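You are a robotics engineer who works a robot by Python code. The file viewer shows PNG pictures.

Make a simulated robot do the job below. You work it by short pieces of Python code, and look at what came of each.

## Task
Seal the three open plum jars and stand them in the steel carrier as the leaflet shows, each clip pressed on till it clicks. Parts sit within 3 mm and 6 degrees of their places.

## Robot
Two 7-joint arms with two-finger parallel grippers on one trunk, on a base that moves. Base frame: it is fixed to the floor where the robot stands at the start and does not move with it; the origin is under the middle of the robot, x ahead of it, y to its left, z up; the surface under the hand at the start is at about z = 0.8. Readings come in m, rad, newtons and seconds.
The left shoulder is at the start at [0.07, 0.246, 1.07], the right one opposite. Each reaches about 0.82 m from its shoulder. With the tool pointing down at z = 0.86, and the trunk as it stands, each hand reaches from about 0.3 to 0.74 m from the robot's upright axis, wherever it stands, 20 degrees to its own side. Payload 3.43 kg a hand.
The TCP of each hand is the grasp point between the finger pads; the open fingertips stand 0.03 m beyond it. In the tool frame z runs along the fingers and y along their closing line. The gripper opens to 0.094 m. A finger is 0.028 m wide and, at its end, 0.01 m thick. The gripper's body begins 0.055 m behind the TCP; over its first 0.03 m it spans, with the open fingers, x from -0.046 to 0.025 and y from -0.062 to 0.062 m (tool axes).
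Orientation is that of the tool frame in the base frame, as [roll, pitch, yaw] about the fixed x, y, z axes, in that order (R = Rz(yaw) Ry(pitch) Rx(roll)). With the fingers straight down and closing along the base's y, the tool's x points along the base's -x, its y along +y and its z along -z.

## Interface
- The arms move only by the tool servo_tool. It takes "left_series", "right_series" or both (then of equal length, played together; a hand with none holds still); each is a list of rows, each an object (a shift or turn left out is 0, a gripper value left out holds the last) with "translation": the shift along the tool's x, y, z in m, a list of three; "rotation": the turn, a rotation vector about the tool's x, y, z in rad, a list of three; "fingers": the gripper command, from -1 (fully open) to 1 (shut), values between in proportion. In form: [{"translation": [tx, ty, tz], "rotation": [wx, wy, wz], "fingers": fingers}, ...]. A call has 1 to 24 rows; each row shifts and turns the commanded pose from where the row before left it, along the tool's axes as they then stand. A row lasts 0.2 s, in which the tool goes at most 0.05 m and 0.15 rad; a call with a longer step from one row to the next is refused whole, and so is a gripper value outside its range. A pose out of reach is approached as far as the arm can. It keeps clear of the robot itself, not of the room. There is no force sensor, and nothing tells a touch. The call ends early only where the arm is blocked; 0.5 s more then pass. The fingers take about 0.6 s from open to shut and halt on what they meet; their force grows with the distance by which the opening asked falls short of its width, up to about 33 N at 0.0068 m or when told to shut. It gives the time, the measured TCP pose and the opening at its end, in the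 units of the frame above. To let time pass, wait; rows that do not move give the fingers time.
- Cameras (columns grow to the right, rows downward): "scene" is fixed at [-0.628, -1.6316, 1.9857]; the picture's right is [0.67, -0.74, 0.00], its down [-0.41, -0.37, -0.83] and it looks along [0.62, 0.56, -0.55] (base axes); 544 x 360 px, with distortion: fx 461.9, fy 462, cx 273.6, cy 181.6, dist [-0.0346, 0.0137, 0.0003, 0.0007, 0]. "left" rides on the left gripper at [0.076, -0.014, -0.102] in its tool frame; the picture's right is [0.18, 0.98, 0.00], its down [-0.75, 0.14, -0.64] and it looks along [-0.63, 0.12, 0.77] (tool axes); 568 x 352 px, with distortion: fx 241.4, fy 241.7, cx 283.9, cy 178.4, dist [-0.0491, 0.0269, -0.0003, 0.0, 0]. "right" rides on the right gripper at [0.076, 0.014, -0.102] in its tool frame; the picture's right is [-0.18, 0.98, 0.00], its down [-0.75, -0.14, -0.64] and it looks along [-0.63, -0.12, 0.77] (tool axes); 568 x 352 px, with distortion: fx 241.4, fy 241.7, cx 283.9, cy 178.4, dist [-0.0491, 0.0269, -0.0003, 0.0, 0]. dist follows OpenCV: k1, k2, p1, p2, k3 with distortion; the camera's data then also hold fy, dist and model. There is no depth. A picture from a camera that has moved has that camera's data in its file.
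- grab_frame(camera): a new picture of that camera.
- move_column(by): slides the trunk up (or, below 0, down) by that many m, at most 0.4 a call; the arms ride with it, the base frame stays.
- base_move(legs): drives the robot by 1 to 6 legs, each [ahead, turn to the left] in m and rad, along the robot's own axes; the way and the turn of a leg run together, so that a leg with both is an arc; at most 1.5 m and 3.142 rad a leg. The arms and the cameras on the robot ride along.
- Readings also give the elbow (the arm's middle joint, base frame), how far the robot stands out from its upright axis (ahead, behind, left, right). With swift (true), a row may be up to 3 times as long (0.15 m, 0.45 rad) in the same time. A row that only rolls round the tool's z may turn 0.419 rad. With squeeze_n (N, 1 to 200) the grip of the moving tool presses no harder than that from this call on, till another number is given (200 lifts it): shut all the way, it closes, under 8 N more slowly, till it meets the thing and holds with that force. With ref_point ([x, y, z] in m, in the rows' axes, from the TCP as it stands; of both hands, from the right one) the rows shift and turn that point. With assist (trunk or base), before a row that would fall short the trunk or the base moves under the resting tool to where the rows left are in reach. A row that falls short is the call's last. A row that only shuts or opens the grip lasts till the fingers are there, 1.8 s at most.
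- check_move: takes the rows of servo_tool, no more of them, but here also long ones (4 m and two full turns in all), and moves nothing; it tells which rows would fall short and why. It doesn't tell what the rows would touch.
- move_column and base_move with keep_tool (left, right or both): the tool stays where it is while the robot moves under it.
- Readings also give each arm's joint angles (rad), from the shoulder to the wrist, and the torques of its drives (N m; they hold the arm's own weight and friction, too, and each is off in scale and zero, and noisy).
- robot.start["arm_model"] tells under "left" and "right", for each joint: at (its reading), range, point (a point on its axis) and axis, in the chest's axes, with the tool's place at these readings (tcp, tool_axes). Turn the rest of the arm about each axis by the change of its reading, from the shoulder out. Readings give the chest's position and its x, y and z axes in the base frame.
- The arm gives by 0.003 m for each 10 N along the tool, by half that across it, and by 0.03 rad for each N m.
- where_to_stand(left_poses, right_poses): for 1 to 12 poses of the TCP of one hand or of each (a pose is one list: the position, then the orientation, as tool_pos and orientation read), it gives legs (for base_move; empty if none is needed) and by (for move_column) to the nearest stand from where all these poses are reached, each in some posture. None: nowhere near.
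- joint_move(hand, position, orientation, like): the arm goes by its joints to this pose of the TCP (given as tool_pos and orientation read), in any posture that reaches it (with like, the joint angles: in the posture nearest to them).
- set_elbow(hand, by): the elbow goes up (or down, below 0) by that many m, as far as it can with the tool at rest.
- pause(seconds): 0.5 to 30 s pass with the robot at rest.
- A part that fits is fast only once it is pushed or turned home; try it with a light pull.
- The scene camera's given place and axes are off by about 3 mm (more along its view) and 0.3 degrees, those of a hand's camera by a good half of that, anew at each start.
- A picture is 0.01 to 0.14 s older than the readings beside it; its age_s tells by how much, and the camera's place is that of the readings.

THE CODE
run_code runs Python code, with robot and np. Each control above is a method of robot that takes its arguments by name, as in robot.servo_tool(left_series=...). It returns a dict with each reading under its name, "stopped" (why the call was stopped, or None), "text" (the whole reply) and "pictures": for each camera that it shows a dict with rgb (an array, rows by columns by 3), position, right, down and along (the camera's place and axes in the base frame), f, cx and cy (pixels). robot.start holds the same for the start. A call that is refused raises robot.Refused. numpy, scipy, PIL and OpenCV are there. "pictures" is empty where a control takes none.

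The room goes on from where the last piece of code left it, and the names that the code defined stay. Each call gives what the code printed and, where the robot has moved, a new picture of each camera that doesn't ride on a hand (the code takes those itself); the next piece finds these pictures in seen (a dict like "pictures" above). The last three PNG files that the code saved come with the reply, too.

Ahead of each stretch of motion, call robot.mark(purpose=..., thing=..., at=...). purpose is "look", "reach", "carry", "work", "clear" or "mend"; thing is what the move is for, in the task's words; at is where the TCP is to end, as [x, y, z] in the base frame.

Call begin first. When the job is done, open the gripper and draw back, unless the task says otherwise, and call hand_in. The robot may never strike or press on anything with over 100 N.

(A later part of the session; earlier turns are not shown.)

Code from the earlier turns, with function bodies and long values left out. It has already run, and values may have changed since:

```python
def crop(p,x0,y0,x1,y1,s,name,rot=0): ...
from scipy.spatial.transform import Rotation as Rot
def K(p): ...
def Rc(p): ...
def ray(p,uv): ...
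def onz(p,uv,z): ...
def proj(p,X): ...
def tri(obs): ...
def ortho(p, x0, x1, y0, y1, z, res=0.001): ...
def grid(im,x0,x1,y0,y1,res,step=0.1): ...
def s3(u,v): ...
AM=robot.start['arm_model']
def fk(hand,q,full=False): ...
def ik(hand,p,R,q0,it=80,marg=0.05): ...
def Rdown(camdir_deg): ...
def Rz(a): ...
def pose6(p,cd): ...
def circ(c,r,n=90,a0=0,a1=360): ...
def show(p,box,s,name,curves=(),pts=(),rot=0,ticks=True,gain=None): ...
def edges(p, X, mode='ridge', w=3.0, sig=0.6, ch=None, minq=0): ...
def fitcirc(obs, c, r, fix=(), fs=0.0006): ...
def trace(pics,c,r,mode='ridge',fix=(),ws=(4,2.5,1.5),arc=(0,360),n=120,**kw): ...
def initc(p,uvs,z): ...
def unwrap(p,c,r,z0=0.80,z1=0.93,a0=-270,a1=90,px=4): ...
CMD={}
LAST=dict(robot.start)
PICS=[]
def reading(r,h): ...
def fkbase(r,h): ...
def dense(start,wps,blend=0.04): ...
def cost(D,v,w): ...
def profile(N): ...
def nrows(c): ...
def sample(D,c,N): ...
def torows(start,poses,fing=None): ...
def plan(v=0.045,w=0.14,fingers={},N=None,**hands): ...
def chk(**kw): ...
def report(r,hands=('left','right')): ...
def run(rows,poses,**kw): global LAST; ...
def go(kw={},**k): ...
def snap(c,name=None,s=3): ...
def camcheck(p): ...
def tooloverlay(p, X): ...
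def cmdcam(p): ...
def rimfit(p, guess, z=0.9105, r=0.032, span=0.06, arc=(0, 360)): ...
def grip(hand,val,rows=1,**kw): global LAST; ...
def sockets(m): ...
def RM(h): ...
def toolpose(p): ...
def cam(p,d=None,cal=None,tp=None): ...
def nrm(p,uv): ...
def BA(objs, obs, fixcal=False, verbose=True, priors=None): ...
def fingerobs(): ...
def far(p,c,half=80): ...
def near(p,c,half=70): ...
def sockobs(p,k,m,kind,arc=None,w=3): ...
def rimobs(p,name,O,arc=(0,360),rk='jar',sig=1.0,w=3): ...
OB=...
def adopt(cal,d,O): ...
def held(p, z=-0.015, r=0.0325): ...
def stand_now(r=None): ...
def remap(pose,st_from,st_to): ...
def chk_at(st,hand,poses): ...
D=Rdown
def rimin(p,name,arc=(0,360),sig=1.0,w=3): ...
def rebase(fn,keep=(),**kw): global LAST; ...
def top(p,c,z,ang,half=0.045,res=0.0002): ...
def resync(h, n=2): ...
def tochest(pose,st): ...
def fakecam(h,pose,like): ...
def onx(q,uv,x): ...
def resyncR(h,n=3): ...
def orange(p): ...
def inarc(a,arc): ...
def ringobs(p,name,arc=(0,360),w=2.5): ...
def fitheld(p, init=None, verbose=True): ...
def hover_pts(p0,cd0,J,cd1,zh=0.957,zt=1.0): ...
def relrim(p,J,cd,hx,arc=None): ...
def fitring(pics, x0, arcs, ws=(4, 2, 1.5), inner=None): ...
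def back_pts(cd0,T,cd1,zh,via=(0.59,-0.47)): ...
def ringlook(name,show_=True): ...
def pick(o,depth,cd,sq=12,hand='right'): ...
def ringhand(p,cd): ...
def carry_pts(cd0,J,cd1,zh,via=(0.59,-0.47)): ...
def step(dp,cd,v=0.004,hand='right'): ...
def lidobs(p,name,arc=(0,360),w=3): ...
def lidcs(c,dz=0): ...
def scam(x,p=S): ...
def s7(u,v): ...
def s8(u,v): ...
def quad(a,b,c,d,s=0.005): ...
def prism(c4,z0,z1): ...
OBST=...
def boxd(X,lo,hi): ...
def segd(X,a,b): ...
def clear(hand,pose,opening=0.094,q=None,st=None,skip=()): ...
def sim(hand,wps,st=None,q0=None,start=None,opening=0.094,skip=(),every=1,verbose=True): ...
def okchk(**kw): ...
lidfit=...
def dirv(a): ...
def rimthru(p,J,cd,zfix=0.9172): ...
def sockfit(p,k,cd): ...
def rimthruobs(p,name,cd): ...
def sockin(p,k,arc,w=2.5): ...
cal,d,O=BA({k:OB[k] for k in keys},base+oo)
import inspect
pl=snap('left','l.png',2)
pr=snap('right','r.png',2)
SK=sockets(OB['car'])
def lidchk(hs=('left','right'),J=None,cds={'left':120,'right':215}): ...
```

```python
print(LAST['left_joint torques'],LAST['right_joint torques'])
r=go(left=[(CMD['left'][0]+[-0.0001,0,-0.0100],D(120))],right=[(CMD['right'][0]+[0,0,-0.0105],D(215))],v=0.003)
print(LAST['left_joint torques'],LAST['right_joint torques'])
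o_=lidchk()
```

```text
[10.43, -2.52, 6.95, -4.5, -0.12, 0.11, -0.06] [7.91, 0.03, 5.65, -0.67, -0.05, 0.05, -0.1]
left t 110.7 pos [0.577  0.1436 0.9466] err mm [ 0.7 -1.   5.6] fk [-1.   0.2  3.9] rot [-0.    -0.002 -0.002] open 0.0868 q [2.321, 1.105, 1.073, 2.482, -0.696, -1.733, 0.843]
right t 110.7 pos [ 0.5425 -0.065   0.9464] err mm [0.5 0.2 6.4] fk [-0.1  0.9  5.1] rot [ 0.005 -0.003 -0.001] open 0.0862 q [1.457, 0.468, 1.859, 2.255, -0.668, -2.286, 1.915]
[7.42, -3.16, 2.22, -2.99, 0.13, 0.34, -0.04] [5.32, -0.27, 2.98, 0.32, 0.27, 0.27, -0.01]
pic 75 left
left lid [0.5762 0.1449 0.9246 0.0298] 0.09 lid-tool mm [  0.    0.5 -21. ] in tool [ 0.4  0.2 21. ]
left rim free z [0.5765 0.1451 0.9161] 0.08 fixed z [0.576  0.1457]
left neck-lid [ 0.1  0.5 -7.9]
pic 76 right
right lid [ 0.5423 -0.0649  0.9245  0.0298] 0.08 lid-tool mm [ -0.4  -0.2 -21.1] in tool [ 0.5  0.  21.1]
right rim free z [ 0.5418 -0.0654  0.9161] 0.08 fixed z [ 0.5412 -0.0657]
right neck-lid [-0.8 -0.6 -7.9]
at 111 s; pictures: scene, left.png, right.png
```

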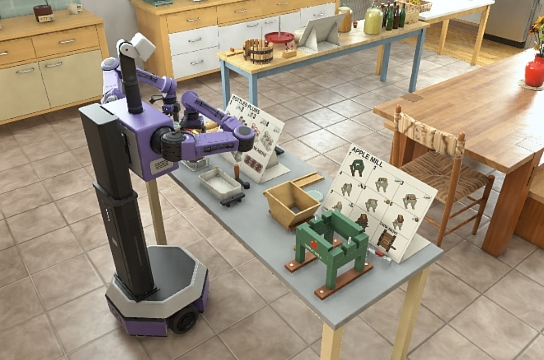

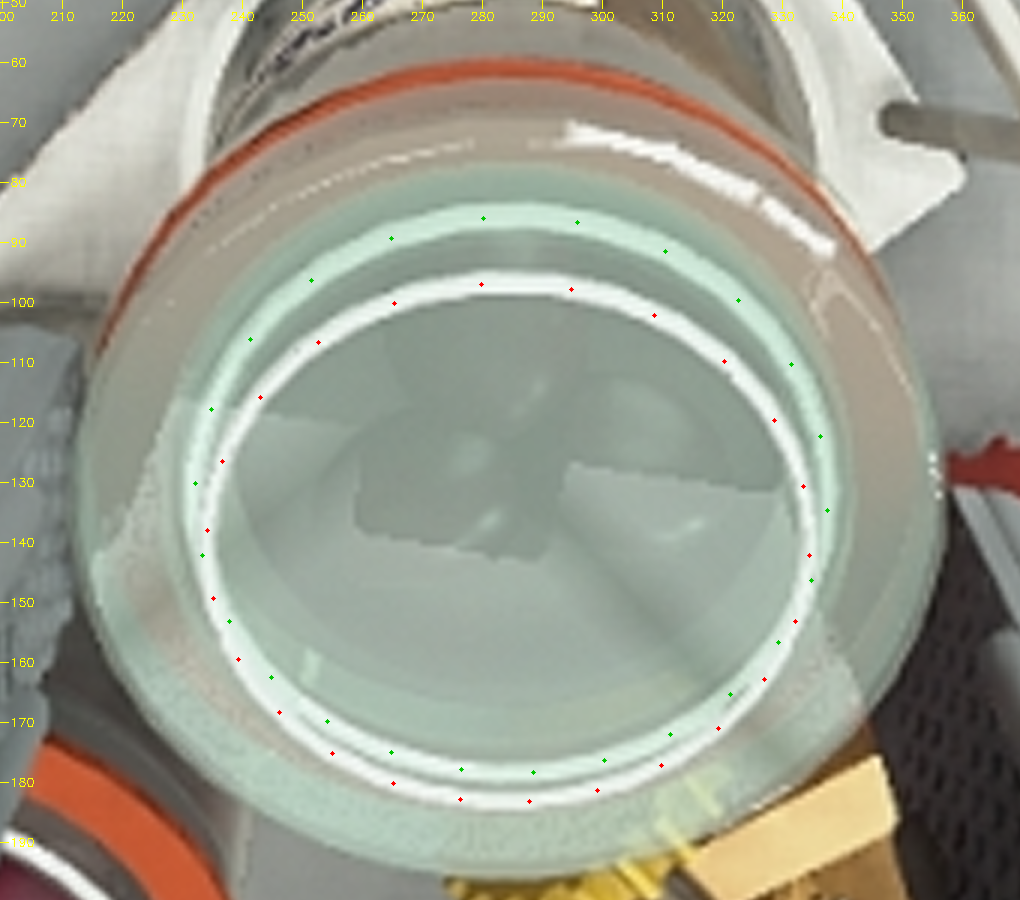

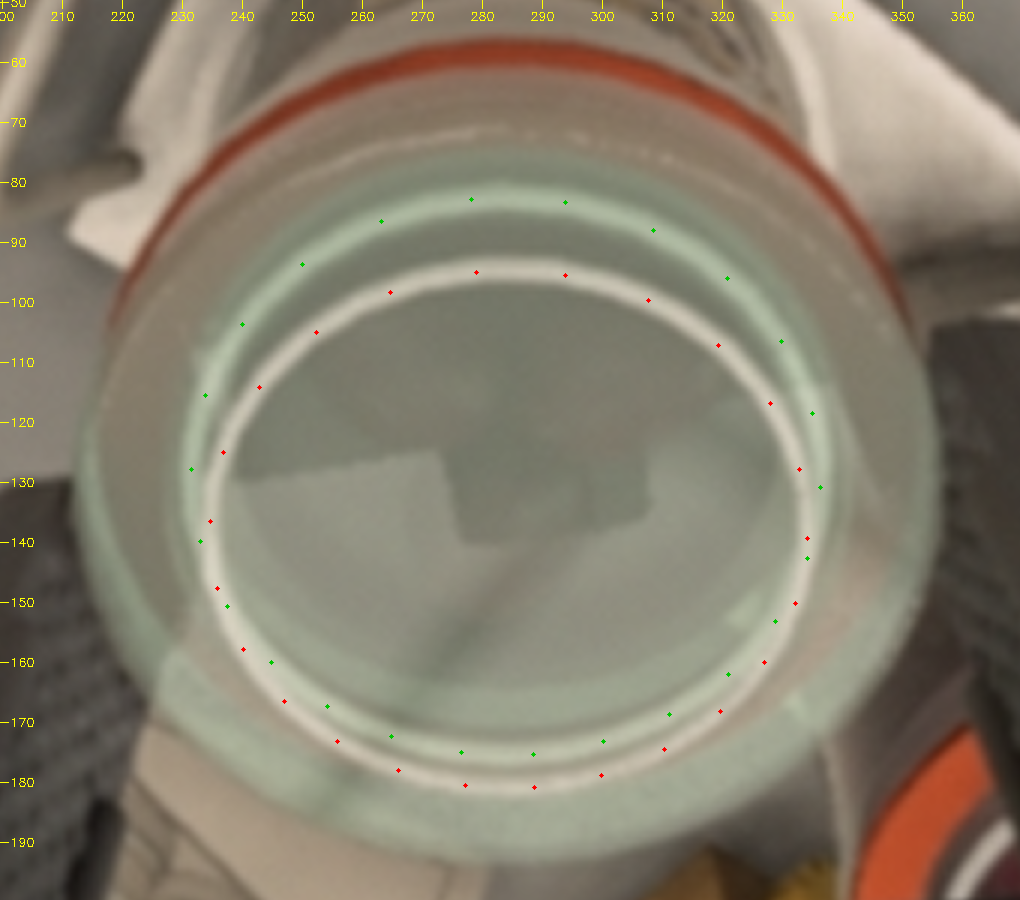

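```python
pl=o_['left'][0];pr=o_['right'][0]
show(cam(pr),(400,130,540,290),6,'a.png',gain=(0,200))
show(cam(pl),(0,180,140,320),6,'b.png')
# list older pictures which saw lids on the table
for i,p in enumerate(PICS):
    if p['cam']=='scene':continue
    q=cam(p)
    for n in ['l1','l2','l3']:
        X=np.array([*OB[n],0.805]);v=X-q['position'];dd=np.linalg.norm(v)
        if v@q['along']>0:
            uv=proj(q,X[None]).ravel()
            if 20<uv[0]<548 and 10<uv[1]<220 and dd<0.45: print(i,p['cam'],n,np.round(uv),'dist %.2f'%dd,'elev %.0f'%np.degrees(np.arcsin(-v[2]/dd)))
```

```text
4 right l1 [304.  26.] dist 0.41 elev 81
5 left l3 [221. 165.] dist 0.34 elev 51
6 right l1 [411.  27.] dist 0.29 elev 65
7 left l3 [222. 165.] dist 0.34 elev 51
9 left l3 [222. 164.] dist 0.34 elev 51
11 right l1 [411.  27.] dist 0.29 elev 65
12 left l3 [191. 185.] dist 0.37 elev 44
13 right l1 [449.  42.] dist 0.23 elev 57
14 left l3 [191. 185.] dist 0.37 elev 44
15 left l3 [191. 185.] dist 0.37 elev 44
16 right l1 [450.  42.] dist 0.23 elev 57
17 left l3 [179. 195.] dist 0.38 elev 41
20 left l3 [400. 158.] dist 0.40 elev 47
24 left l3 [400. 158.] dist 0.40 elev 48
26 right l1 [138.  59.] dist 0.44 elev 59
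30 left l3 [466.  67.] dist 0.44 elev 52
37 left l3 [316.  72.] dist 0.35 elev 73
41 left l3 [316.  72.] dist 0.35 elev 73
43 left l3 [316.  72.] dist 0.35 elev 73
45 left l3 [315.  73.] dist 0.35 elev 72
48 left l3 [316.  72.] dist 0.35 elev 73
50 left l3 [316.  73.] dist 0.35 elev 73
51 right l2 [153. 159.] dist 0.23 elev 46
52 right l2 [138. 182.] dist 0.21 elev 40
58 right l2 [64. 20.] dist 0.21 elev 52
59 right l2 [25. 30.] dist 0.19 elev 47
64 right l1 [284. 119.] dist 0.18 elev 64
65 left l3 [284. 119.] dist 0.18 elev 64
66 right l1 [285. 138.] dist 0.15 elev 60
67 left l3 [283. 140.] dist 0.15 elev 59
69 left l3 [533. 104.] dist 0.39 elev 40
70 left l3 [532. 104.] dist 0.39 elev 40
73 left l3 [539. 104.] dist 0.39 elev 40
75 left l3 [544. 106.] dist 0.38 elev 39
at 111 s; pictures: a.png, b.png
```

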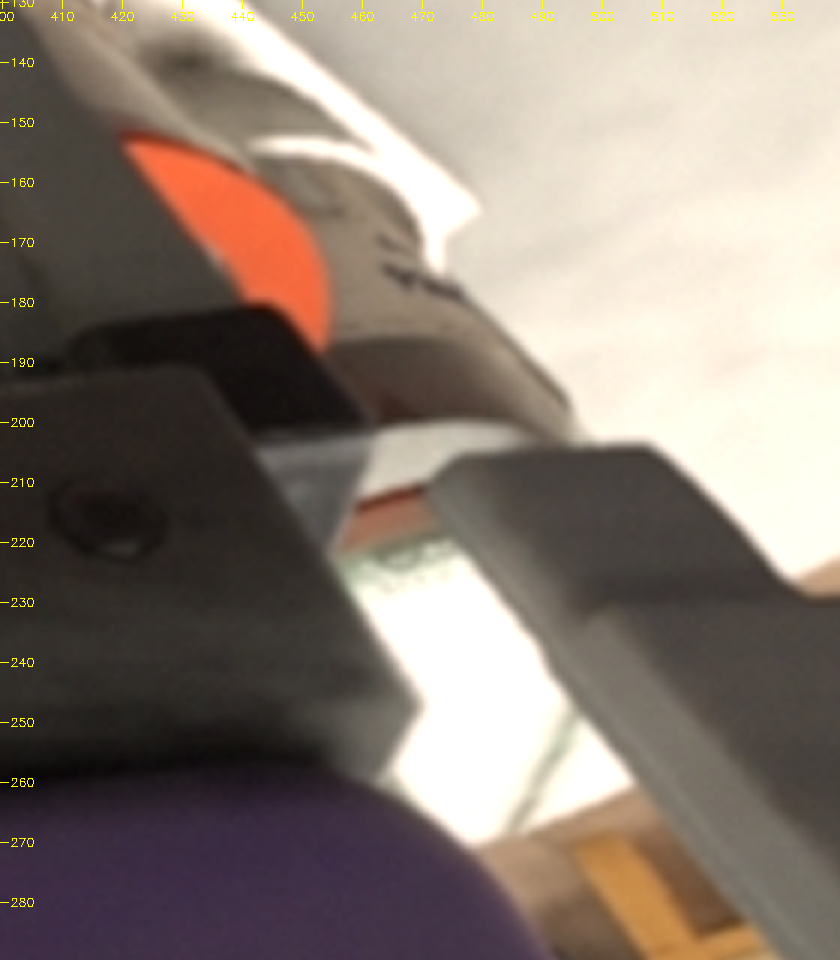

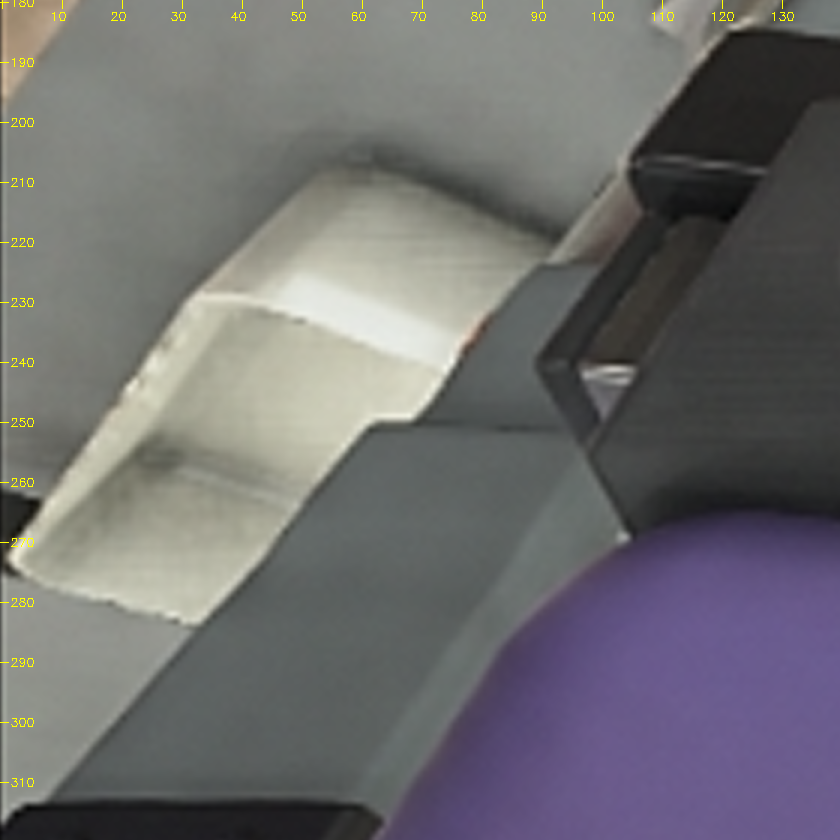

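```python
q=cam(pr);J=OB['JL']
cv=[circ([*J,z],0.0437,60,150,300) for z in (0.897,0.909,0.9114,0.9152,0.921)]
show(q,(440,190,500,240),16,'a.png',gain=(0,200),curves=cv)
show(cam(PICS[67]),(200,60,370,200),6,'b.png')
show(cam(PICS[52]),(60,120,220,240),6,'c.png')
```

```text
at 111 s; pictures: a.png, b.png, c.png
```

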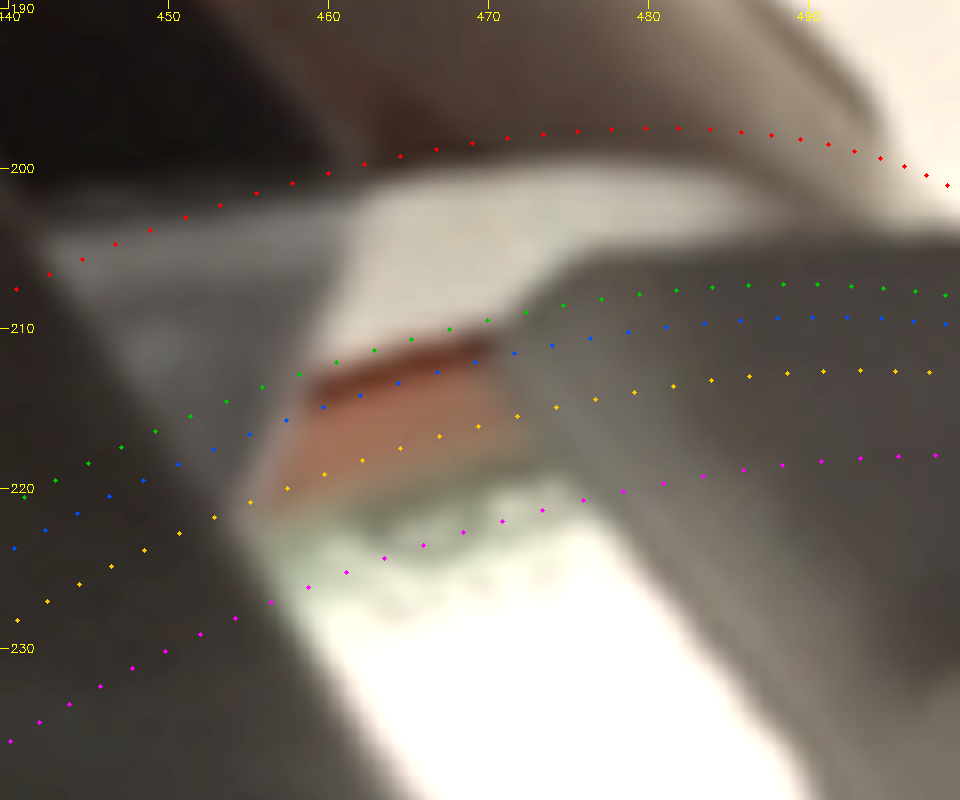

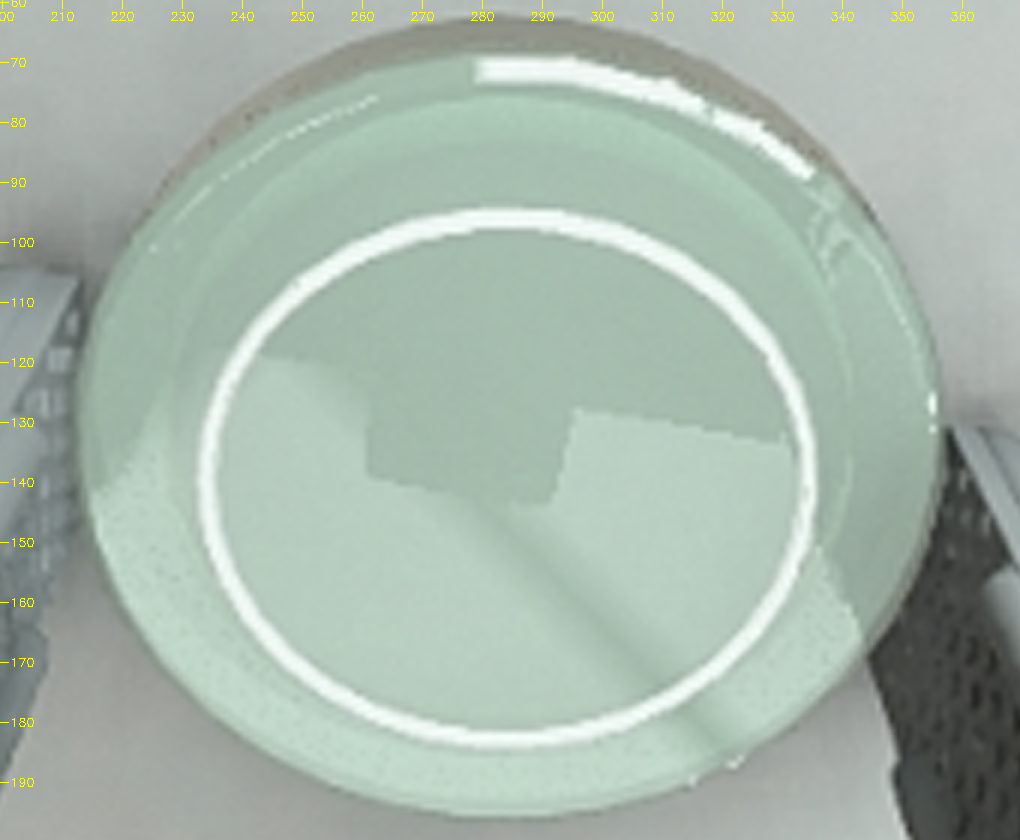

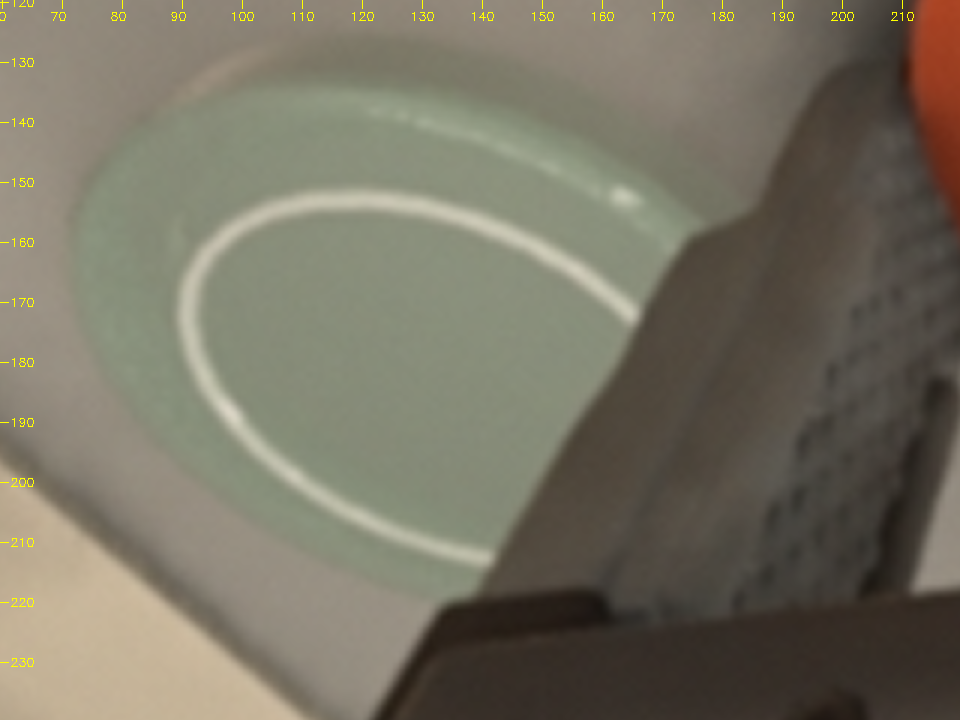

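```python
q=cam(PICS[52])
x,e,ob=trace([cam(PICS[52]),cam(PICS[51])],[*OB['l2'],0.8099],0.0298,ws=(4,2,1.5),fix='r',arc=(0,360),sig=0.8,ch=[1,0,0]);print(x,e)
J=x[:2]
cv=[circ([*J,z],0.0435,40) for z in (x[2]-0.0135,x[2]-0.010,x[2]-0.003)]
show(q,(60,115,190,200),8,'a.png',gain=(90,190),curves=cv)
# in-hand: bottom edge at the hover (pic 70) and pressed (pic 75)
for k,i in enumerate((75,76)):
    q=cam(PICS[i]);t=q['tool'][0];L,_=lidfit(PICS[i],t[:2],t[2]-0.021);cd=[120,215][k]
    show(q,(215,50,355,110),8,'bc'[k]+'.png',curves=[circ([*L[:2],L[2]-d_],0.0435,25,cd-70,cd+70) for d_ in (0.0135,0.010)])
```

```text
[ 0.7036 -0.6634  0.8103  0.0298] 0.00026177196186063373
left lid [0.5762 0.1449 0.9246 0.0298] 0.09 lid-tool mm [  0.    0.5 -21. ] in tool [ 0.4  0.2 21. ]
right lid [ 0.5423 -0.0649  0.9245  0.0298] 0.08 lid-tool mm [ -0.4  -0.2 -21.1] in tool [ 0.5  0.  21.1]
at 111 s; pictures: a.png, b.png, c.png
```

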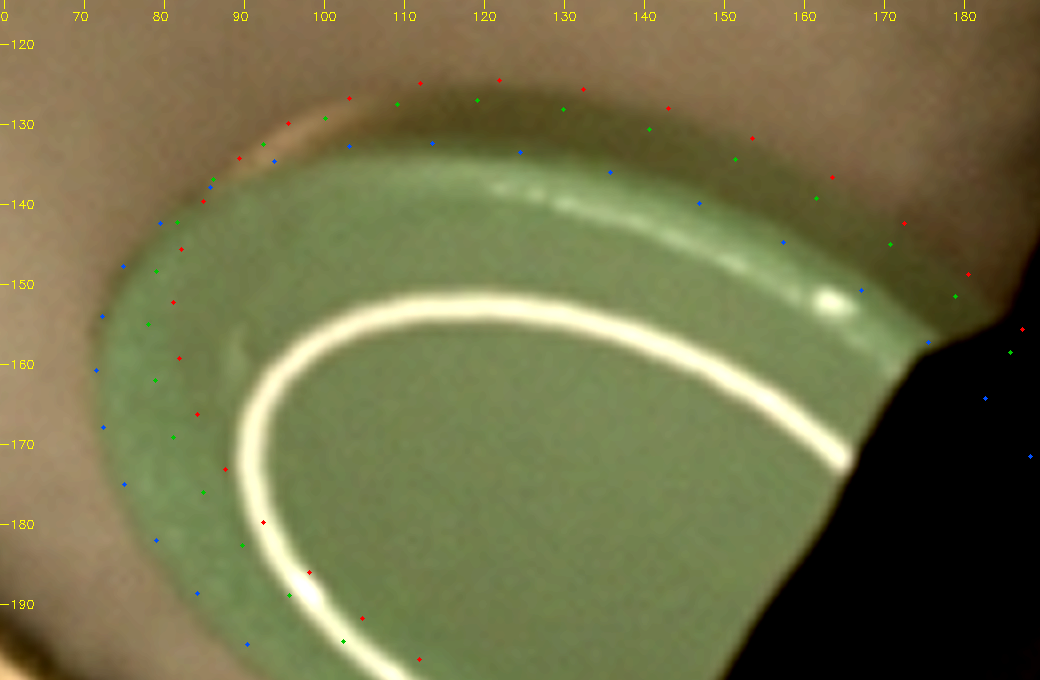

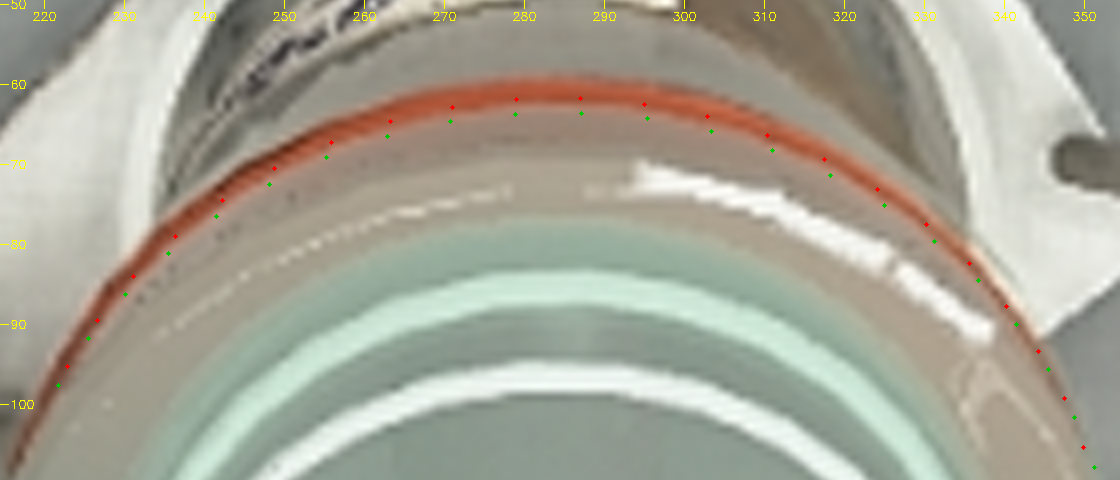

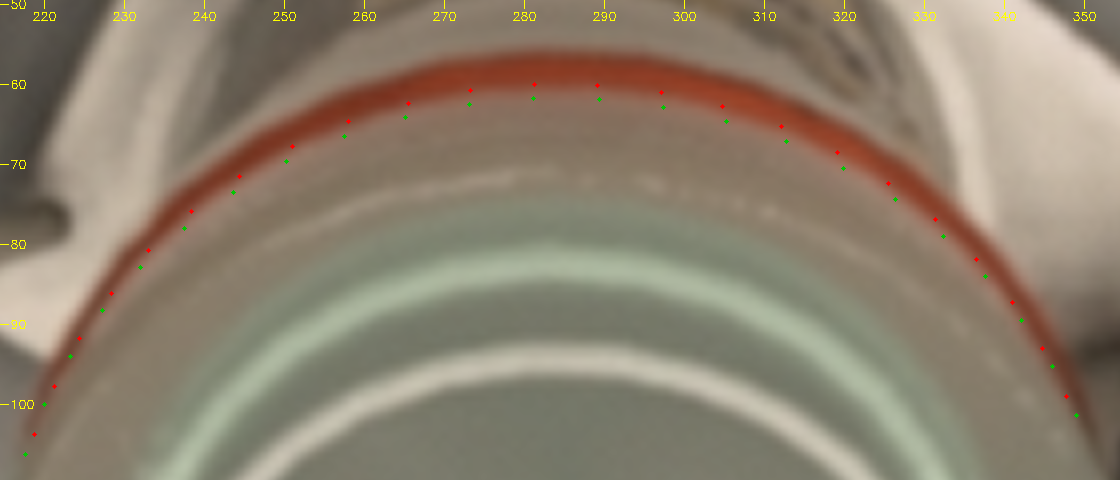

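```python
K={'K1':[0.59,-0.91,0.83],'K2':[0.552,-1.08,0.83],'K3':[0.905,-0.11,0.83]}
for i,p in enumerate(PICS):
    if p['cam']=='scene':continue
    q=cam(p)
    for n,X in K.items():
        X=np.array(X);v=X-q['position'];dd=np.linalg.norm(v)
        if v@q['along']>0.3*dd:
            uv=proj(q,X[None]).ravel()
            if 0<uv[0]<568 and 0<uv[1]<352: print(i,p['cam'],n,np.round(uv),'dist %.2f'%dd,'elev %.0f'%np.degrees(np.arcsin(-v[2]/dd)),np.round(q['position'],2))
for n,X in OBST.items(): print(n,len(X),np.round(X.min(0),3),np.round(X.max(0),3))
```

```text
Traceback (most recent call last):
  File "code75", line 8, in <module>
    uv=proj(q,X[None]).ravel()
       ~~~~^^^^^^^^^^^
  File "code3", line 20, in proj
    uv,_=cv2.projectPoints(Xc,np.zeros(3),np.zeros(3),K(p),np.array(p['dist']))
                                                      ~^^^
TypeError: 'dict' object is not callable
at 111 s; pictures: none, as the robot has not moved
```

```python
KP=K
def K(p): return np.array([[p['f'],0,p['cx']],[0,p.get('fy',p['f']),p['cy']],[0,0,1.]])
print([k for k in PICS[5]])
L,_=lidfit(PICS[75],[0.5762,0.1449],0.9246)
for i,p in enumerate(PICS):
    if p['cam']=='scene':continue
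    q=cam(p)
    for n,X in KP.items():
        X=np.array(X);v=X-q['position'];dd=np.linalg.norm(v)
        if v@q['along']>0.3*dd:
            uv=proj(q,X[None]).ravel()
            if 0<uv[0]<568 and 0<uv[1]<352: print(i,p['cam'],n,np.round(uv),'dist %.2f'%dd,'elev %.0f'%np.degrees(np.arcsin(-v[2]/dd)),np.round(q['position'],2))
for n,X in OBST.items(): print(n,len(X),np.round(X.min(0),3),np.round(X.max(0),3))
```

```text
['position', 'right', 'down', 'along', 'f', 'cx', 'cy', 'fy', 'dist', 'model', 'age_s', 'rgb', 'cam', 'cmd', 'read', 'fk', 'open', 'id', 'tp']
left lid [0.5762 0.1449 0.9246 0.0298] 0.09 lid-tool mm [  0.    0.5 -21. ] in tool [ 0.4  0.2 21. ]
0 left K3 [173. 198.] dist 0.54 elev 40 [0.52 0.05 1.18]
1 right K1 [ 72. 179.] dist 0.72 elev 35 [ 0.34 -0.37  1.24]
1 right K3 [419. 225.] dist 0.75 elev 33 [ 0.34 -0.37  1.24]
3 left K3 [ 47. 153.] dist 0.56 elev 36 [0.54 0.16 1.16]
4 right K1 [165. 193.] dist 0.59 elev 40 [ 0.32 -0.54  1.21]
4 right K2 [ 92. 199.] dist 0.70 elev 33 [ 0.32 -0.54  1.21]
4 right K3 [533. 207.] dist 0.82 elev 28 [ 0.32 -0.54  1.21]
6 right K1 [191. 249.] dist 0.46 elev 31 [ 0.31 -0.63  1.07]
6 right K2 [100. 256.] dist 0.56 elev 25 [ 0.31 -0.63  1.07]
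11 right K1 [190. 249.] dist 0.46 elev 31 [ 0.31 -0.63  1.07]
11 right K2 [100. 256.] dist 0.56 elev 25 [ 0.31 -0.63  1.07]
13 right K1 [178. 287.] dist 0.43 elev 23 [ 0.31 -0.63  1.  ]
13 right K2 [ 75. 293.] dist 0.54 elev 19 [ 0.31 -0.63  1.  ]
16 right K1 [178. 288.] dist 0.43 elev 23 [ 0.31 -0.63  1.  ]
16 right K2 [ 75. 294.] dist 0.53 elev 19 [ 0.31 -0.63  1.  ]
20 left K1 [ 27. 337.] dist 1.27 elev 12 [0.53 0.32 1.1 ]
20 left K3 [262. 288.] dist 0.63 elev 25 [0.53 0.32 1.1 ]
21 right K1 [ 60. 282.] dist 0.82 elev 20 [ 0.38 -0.17  1.11]
21 right K2 [  4. 293.] dist 0.96 elev 17 [ 0.38 -0.17  1.11]
21 right K3 [439. 249.] dist 0.59 elev 28 [ 0.38 -0.17  1.11]
22 right K1 [401. 348.] dist 0.94 elev 14 [0.57 0.01 1.05]
24 left K1 [ 27. 336.] dist 1.27 elev 12 [0.53 0.32 1.1 ]
24 left K3 [262. 288.] dist 0.63 elev 25 [0.53 0.32 1.1 ]
26 right K1 [ 67. 218.] dist 0.73 elev 29 [ 0.38 -0.3   1.18]
26 right K3 [443. 221.] dist 0.66 elev 32 [ 0.38 -0.3   1.18]
27 left K3 [563. 196.] dist 0.47 elev 28 [0.56 0.12 1.05]
30 left K1 [194. 342.] dist 1.26 elev 15 [0.54 0.3  1.15]
30 left K2 [182. 352.] dist 1.42 elev 13 [0.54 0.3  1.15]
30 left K3 [367. 257.] dist 0.64 elev 30 [0.54 0.3  1.15]
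31 left K1 [152. 333.] dist 1.22 elev 15 [0.81 0.24 1.15]
31 left K2 [146. 345.] dist 1.39 elev 13 [0.81 0.24 1.15]
31 left K3 [284. 216.] dist 0.49 elev 41 [0.81 0.24 1.15]
32 right K3 [495. 122.] dist 0.53 elev 42 [ 0.59 -0.35  1.18]
33 left K3 [214. 269.] dist 0.47 elev 28 [0.92 0.31 1.05]
34 left K3 [208. 301.] dist 0.45 elev 22 [0.92 0.31 1.  ]
37 left K1 [ 15. 321.] dist 1.30 elev 14 [0.71 0.35 1.14]
37 left K3 [218. 252.] dist 0.59 elev 32 [0.71 0.35 1.14]
41 left K1 [ 14. 321.] dist 1.30 elev 14 [0.71 0.35 1.14]
41 left K3 [218. 252.] dist 0.59 elev 32 [0.71 0.35 1.14]
43 left K1 [ 14. 321.] dist 1.30 elev 14 [0.71 0.35 1.14]
43 left K3 [218. 252.] dist 0.59 elev 32 [0.71 0.35 1.14]
45 left K1 [ 14. 321.] dist 1.31 elev 14 [0.71 0.35 1.14]
45 left K3 [218. 252.] dist 0.59 elev 32 [0.71 0.35 1.14]
48 left K1 [ 14. 321.] dist 1.30 elev 14 [0.71 0.35 1.14]
48 left K3 [218. 251.] dist 0.59 elev 32 [0.71 0.35 1.14]
50 left K1 [ 14. 321.] dist 1.31 elev 14 [0.71 0.35 1.14]
50 left K3 [218. 252.] dist 0.59 elev 32 [0.71 0.35 1.14]
53 right K3 [ 46. 212.] dist 0.48 elev 28 [ 0.5  -0.01  1.05]
54 right K3 [ 39. 213.] dist 0.47 elev 28 [ 0.5  -0.01  1.05]
55 right K3 [ 38. 215.] dist 0.47 elev 27 [ 0.5  -0.01  1.05]
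56 right K3 [ 38. 214.] dist 0.47 elev 27 [ 0.5  -0.01  1.05]
57 right K3 [ 38. 215.] dist 0.47 elev 27 [ 0.5  -0.01  1.04]
60 right K3 [178. 265.] dist 0.49 elev 27 [ 0.47 -0.1   1.05]
61 right K3 [177. 267.] dist 0.49 elev 27 [ 0.47 -0.1   1.05]
62 right K3 [175. 270.] dist 0.49 elev 26 [ 0.47 -0.1   1.04]
63 right K3 [176. 272.] dist 0.49 elev 26 [ 0.47 -0.1   1.04]
64 right K1 [127. 328.] dist 0.51 elev 15 [ 0.31 -0.5   0.97]
64 right K2 [ 34. 338.] dist 0.64 elev 12 [ 0.31 -0.5   0.97]
65 left K3 [169. 336.] dist 0.52 elev 15 [0.75 0.36 0.96]
66 right K1 [117. 351.] dist 0.50 elev 12 [ 0.32 -0.5   0.94]
68 right K3 [177. 263.] dist 0.49 elev 28 [ 0.47 -0.1   1.06]
69 left K1 [ 69. 350.] dist 1.14 elev 12 [0.53 0.21 1.06]
69 left K3 [324. 289.] dist 0.54 elev 25 [0.53 0.21 1.06]
70 left K1 [ 69. 350.] dist 1.14 elev 12 [0.53 0.21 1.06]
70 left K3 [324. 289.] dist 0.54 elev 25 [0.53 0.21 1.06]
71 right K3 [177. 263.] dist 0.49 elev 28 [ 0.47 -0.1   1.06]
73 left K1 [ 67. 352.] dist 1.14 elev 11 [0.53 0.2  1.05]
73 left K3 [325. 291.] dist 0.54 elev 24 [0.53 0.2  1.05]
74 right K3 [176. 265.] dist 0.49 elev 27 [ 0.47 -0.1   1.06]
75 left K3 [326. 293.] dist 0.54 elev 24 [0.52 0.2  1.05]
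76 right K3 [175. 267.] dist 0.49 elev 27 [ 0.47 -0.1   1.05]
plumleaf 5270 [ 0.613 -0.442  0.802] [ 0.835 -0.003  1.063]
appleleaf 5270 [ 0.584 -1.178  0.802] [ 0.806 -0.74   1.063]
hopper 2427 [ 0.446 -0.798  0.87 ] [ 0.616 -0.57   0.905]
mill 7215 [ 0.285 -1.085  0.8  ] [ 0.487 -0.872  0.988]
millfeet 2827 [ 0.258 -1.095  0.8  ] [ 0.535 -0.853  0.815]
rollers 3498 [0.665 0.02  0.8  ] [0.862 0.2   0.885]
jars 2256 [ 0.489 -0.118  0.9  ] [0.628 0.2   0.924]
crank 444 [ 0.567 -0.322  0.8  ] [ 0.587 -0.3    0.877]
tray 2805 [ 0.38 -0.45  0.8 ] [ 0.55 -0.19  0.84]
at 111 s; pictures: none, as the robot has not moved
```

```python
show(cam(PICS[31]),(0,0,568,352),2,'a.png',rot=180)
show(cam(PICS[31]),(220,170,350,260),9,'b.png',rot=180)
show(cam(PICS[26]),(0,120,200,280),6,'c.png',rot=180)
```

```text
at 111 s; pictures: a.png, b.png, c.png
```

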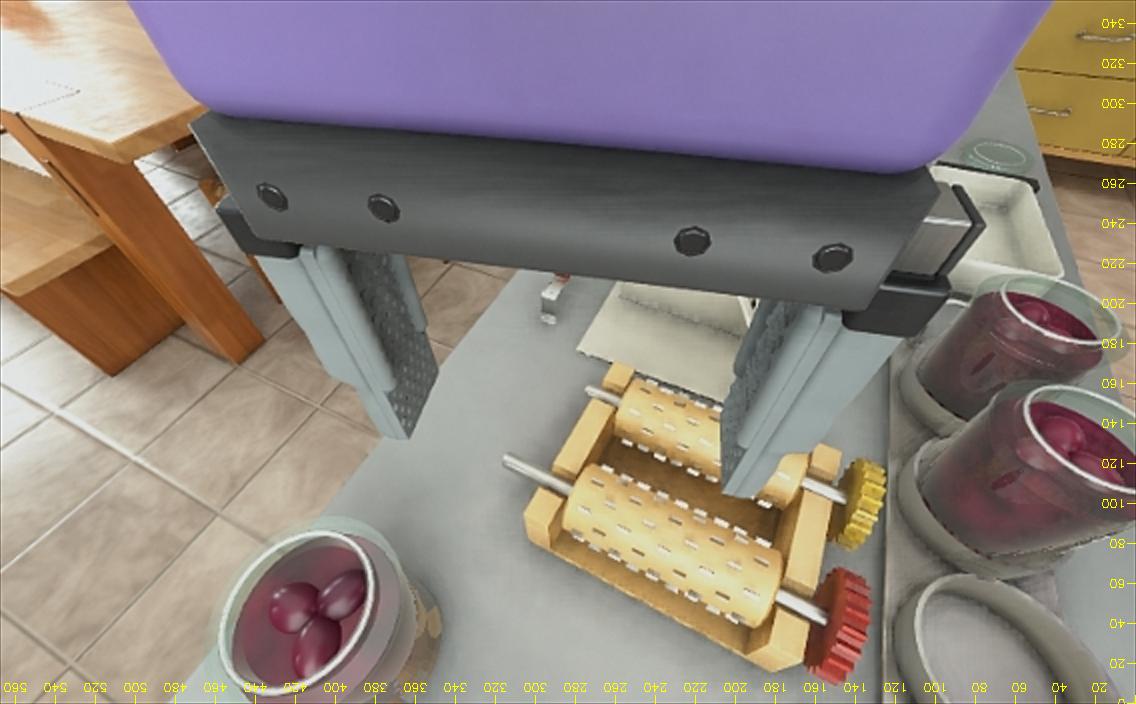

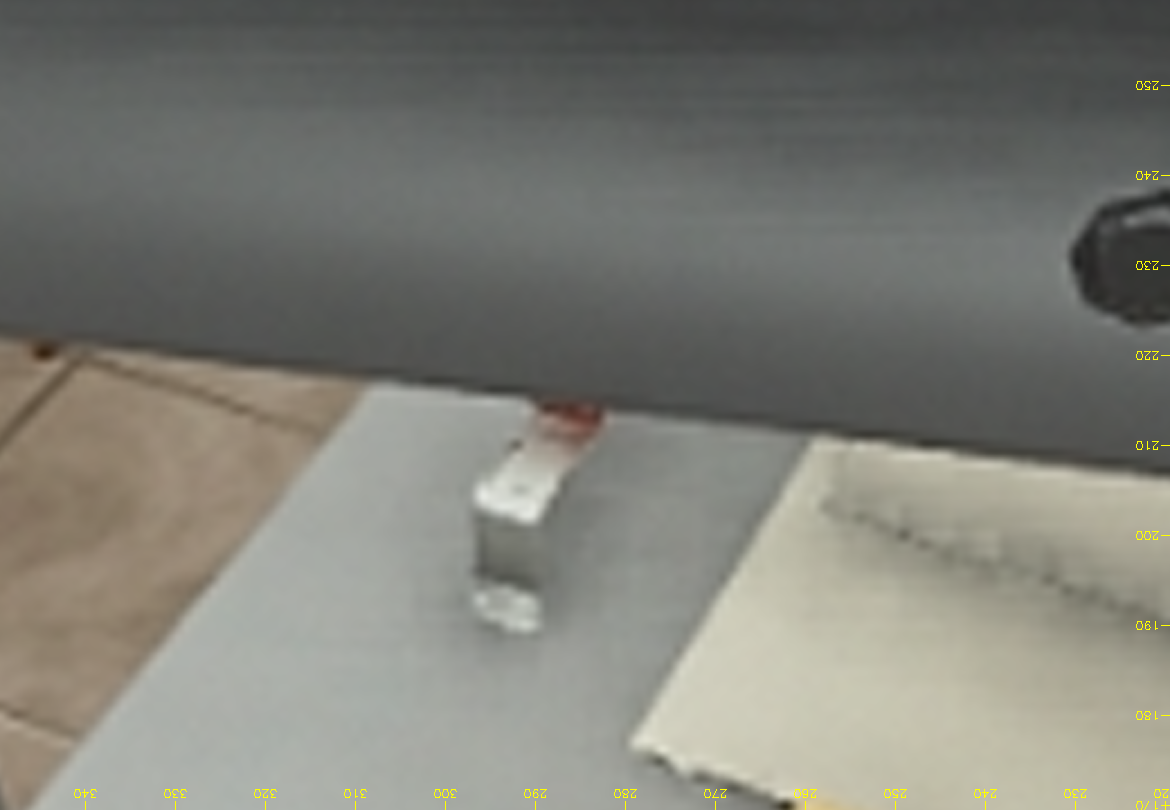

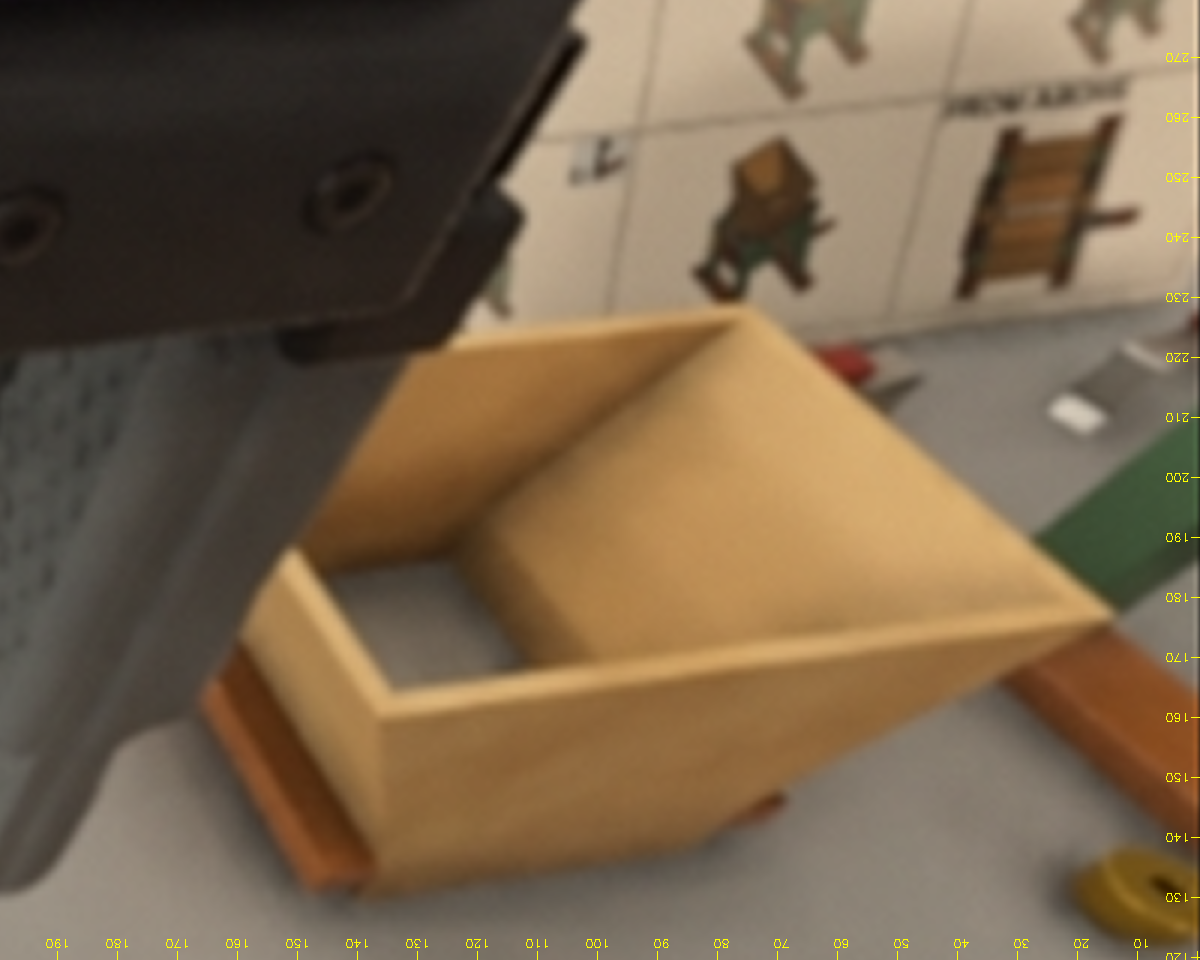

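```python
q=cam(PICS[31]);ZT=0.797
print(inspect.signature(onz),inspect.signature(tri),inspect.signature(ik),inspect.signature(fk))
for n,uv,z in [('foot L',(296.5,191),ZT+0.002),('foot R',(289.5,189.5),ZT+0.002),('top L',(297,203),0.832),('top R',(289.5,201.5),0.832),('red',(286,213),0.838),('leaf corner',(279.5,176.5),ZT+0.002),('leaf edge',(259.5,211),ZT+0.002),('tab edge1',(308.5,217),ZT),('tab edge2',(345,171),ZT)]:
    print(n,np.round(onz(q,uv,z),4))
print(robot.start['arm_model']['left'])
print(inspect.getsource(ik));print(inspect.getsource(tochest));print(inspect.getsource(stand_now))
```

```text
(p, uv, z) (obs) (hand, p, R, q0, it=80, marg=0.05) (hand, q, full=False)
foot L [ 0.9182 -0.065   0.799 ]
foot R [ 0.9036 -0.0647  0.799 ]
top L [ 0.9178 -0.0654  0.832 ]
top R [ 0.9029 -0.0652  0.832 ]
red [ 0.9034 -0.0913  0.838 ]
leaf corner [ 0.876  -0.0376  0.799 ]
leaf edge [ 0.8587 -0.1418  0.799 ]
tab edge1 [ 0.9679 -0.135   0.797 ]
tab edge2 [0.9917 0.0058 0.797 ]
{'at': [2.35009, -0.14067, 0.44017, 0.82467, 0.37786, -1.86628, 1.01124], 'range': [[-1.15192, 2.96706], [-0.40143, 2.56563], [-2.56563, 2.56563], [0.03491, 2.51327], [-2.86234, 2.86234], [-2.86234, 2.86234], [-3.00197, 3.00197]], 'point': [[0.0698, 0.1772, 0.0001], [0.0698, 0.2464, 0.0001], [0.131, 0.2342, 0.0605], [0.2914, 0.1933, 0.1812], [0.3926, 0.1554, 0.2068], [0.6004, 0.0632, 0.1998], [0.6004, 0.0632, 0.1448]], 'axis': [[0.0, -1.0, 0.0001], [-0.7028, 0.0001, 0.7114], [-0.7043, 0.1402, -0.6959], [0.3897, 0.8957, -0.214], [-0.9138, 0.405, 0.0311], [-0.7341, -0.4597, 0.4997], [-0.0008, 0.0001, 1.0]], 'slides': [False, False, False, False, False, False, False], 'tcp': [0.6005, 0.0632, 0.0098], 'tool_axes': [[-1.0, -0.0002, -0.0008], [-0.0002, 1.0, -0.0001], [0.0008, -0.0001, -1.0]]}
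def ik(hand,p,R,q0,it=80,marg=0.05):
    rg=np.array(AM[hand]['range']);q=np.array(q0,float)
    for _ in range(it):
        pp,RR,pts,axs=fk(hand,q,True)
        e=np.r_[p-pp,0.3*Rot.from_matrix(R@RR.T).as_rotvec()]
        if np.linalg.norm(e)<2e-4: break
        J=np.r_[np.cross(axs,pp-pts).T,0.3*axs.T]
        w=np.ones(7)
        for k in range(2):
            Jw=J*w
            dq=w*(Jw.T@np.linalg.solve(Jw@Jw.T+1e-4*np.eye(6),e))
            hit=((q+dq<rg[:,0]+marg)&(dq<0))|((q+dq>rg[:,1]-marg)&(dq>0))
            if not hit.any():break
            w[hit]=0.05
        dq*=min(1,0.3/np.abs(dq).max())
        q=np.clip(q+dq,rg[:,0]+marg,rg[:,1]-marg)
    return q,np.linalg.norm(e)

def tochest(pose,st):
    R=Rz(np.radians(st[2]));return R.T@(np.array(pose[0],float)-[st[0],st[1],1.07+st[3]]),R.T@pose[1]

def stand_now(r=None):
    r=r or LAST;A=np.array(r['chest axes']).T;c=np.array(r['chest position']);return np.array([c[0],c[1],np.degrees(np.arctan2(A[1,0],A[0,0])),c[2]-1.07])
at 111 s; pictures: none, as the robot has not moved
```

```python
KP['K3']=[0.9025,-0.111,0.832]
def Dt(cd,tilt):  # lean about the closing axis; tilt>0: wrist leans to the camera side
    return D(cd)@Rot.from_rotvec([0,-np.radians(tilt),0]).as_matrix()
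print(np.round(Dt(80,20),2))
rng=np.random.default_rng(0)
def postures(hand,pose,st,n=24,opening=0.04,skip=()):
    rg=np.array(AM[hand]['range']);out=[]
    for k in range(n):
        q0=np.array(LAST[hand+'_joint angles'])+rng.normal(0,0.7,7)*(k>0)
        q,e=ik(hand,*tochest(pose,st),np.clip(q0,rg[:,0]+.1,rg[:,1]-.1))
        if e<5e-4:
            c=clear(hand,pose,opening,q,st,skip);_,_,pts,_=fk(hand,q,True);el=pts[3]@Rz(np.radians(st[2])).T+[st[0],st[1],1.07+st[3]]
            out.append((c,np.round(q,2),np.round(el,2)))
    return sorted(out,key=lambda o:-o[0][0])
st0=stand_now();print(st0)
for hd in (-25,-35,-45,-60):
  for dz in (0,0.1,0.18):
    for tilt in (0,20):
        o=postures('left',(np.array([0.9025,-0.111,0.853]),Dt(80,tilt)),np.array([st0[0],st0[1],hd,dz]),n=14)
        print(hd,dz,tilt,(('%.3f'%o[0][0][0],)+o[0][0][1:],o[0][1],o[0][2]) if o else None)
```

```text
[[ 0.16  0.98 -0.06]
 [ 0.93 -0.17 -0.34]
 [-0.34  0.   -0.94]]
[ 0.2439 -0.0102 -4.9968  0.0031]
-25 0 0 (('-0.033', 'plumleaf', 'fore'), array([ 1.92,  0.28,  0.74,  1.02, -0.45, -1.42, -0.45]), array([0.69, 0.12, 1.15]))
-25 0 20 (('0.013', 'plumleaf', 'fore'), array([ 1.27,  0.6 ,  1.97,  1.17, -1.11, -1.72, -0.28]), array([0.69, 0.21, 1.01]))
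-25 0.1 0 (('-0.025', 'plumleaf', 'fore'), array([ 1.64,  0.3 ,  0.92,  0.91, -0.72, -1.34, -0.44]), array([0.7 , 0.12, 1.17]))
-25 0.1 20 (('0.006', 'plumleaf', 'fore'), array([ 1.16,  0.55,  1.89,  1.05, -1.22, -1.48, -0.47]), array([0.69, 0.2 , 1.07]))
-25 0.18 0 (('-0.016', 'plumleaf', 'fore'), array([1.56, 0.03, 0.36, 0.67, 2.4 , 1.1 , 1.78]), array([0.67, 0.06, 1.22]))
-25 0.18 20 (('-0.003', 'plumleaf', 'fore'), array([ 1.18,  0.46,  1.61,  0.84, -1.09, -1.22, -0.7 ]), array([0.68, 0.17, 1.15]))
-35 0 0 (('-0.020', 'plumleaf', 'fore'), array([ 1.35,  0.79,  1.83,  1.32, -1.09, -1.99,  0.03]), array([0.73, 0.18, 1.03]))
-35 0 20 (('0.018', 'plumleaf', 'fore'), array([ 1.15,  0.93,  2.06,  1.42, -1.09, -1.69, -0.21]), array([0.72, 0.22, 1.  ]))
-35 0.1 0 (('-0.008', 'plumleaf', 'fore'), array([ 1.88,  0.5 ,  0.56,  1.23, -0.61, -1.1 , -0.48]), array([0.72, 0.11, 1.23]))
-35 0.1 20 (('0.012', 'plumleaf', 'fore'), array([ 0.94,  0.85,  2.12,  1.32, -1.27, -1.51, -0.37]), array([0.7 , 0.21, 1.06]))
-35 0.18 0 (('0.000', 'plumleaf', 'fore'), array([ 1.75,  0.25,  0.24,  1.06, -0.2 , -0.86, -0.79]), array([0.71, 0.04, 1.27]))
-35 0.18 20 (('0.005', 'plumleaf', 'fore'), array([ 1.28,  0.81,  1.37,  1.15, -1.01, -1.03, -0.66]), array([0.72, 0.19, 1.18]))
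-45 0 0 (('-0.009', 'plumleaf', 'fore'), array([ 2.36,  0.18, -0.25,  1.54,  0.32, -0.95, -1.06]), array([0.67, 0.  , 1.25]))
-45 0 20 (('0.020', 'plumleaf', 'fore'), array([ 0.91,  1.25,  2.26,  1.61, -1.06, -1.63, -0.2 ]), array([0.73, 0.23, 1.02]))
-45 0.1 0 (('-0.003', 'plumleaf', 'fore'), array([ 1.99,  0.86,  0.55,  1.46, -0.84, -1.11, -0.34]), array([0.75, 0.13, 1.23]))
-45 0.1 20 (('0.014', 'plumleaf', 'fore'), array([ 0.59,  1.11,  2.46,  1.52, -1.27, -1.49, -0.34]), array([0.72, 0.22, 1.06]))
-45 0.18 0 (('0.007', 'plumleaf', 'fore'), array([ 1.81,  0.7 ,  0.45,  1.31, -0.74, -0.86, -0.51]), array([0.75, 0.08, 1.28]))
-45 0.18 20 (('0.009', 'plumleaf', 'fore'), array([ 1.52,  1.07,  0.97,  1.36, -0.89, -0.81, -0.73]), array([0.75, 0.17, 1.23]))
-60 0 0 (('-0.013', 'plumleaf', 'fore'), array([ 2.91,  1.82,  0.33,  1.77, -1.07, -2.11,  0.14]), array([0.74, 0.18, 1.  ]))
-60 0 20 (('0.019', 'plumleaf', 'fore'), array([ 2.62,  1.99,  0.7 ,  1.8 , -1.08, -1.84, -0.15]), array([0.71, 0.22, 0.97]))
-60 0.1 0 (('0.000', 'plumleaf', 'fore'), array([ 2.63,  1.26, -0.07,  1.69, -1.02, -1.11, -0.28]), array([0.77, 0.13, 1.23]))
-60 0.1 20 (('0.012', 'plumleaf', 'fore'), array([ 2.61,  2.02,  0.46,  1.71, -1.27, -1.51, -0.36]), array([0.71, 0.22, 1.06]))
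-60 0.18 0 (('0.011', 'plumleaf', 'fore'), array([ 2.1 ,  1.21,  0.24,  1.55, -1.05, -0.88, -0.37]), array([0.78, 0.09, 1.28]))
-60 0.18 20 (('0.012', 'plumleaf', 'fore'), array([ 2.06,  0.68, -0.41,  1.57, -2.37,  0.63,  0.66]), array([ 0.76, -0.03,  1.33]))
at 111 s; pictures: none, as the robot has not moved
```

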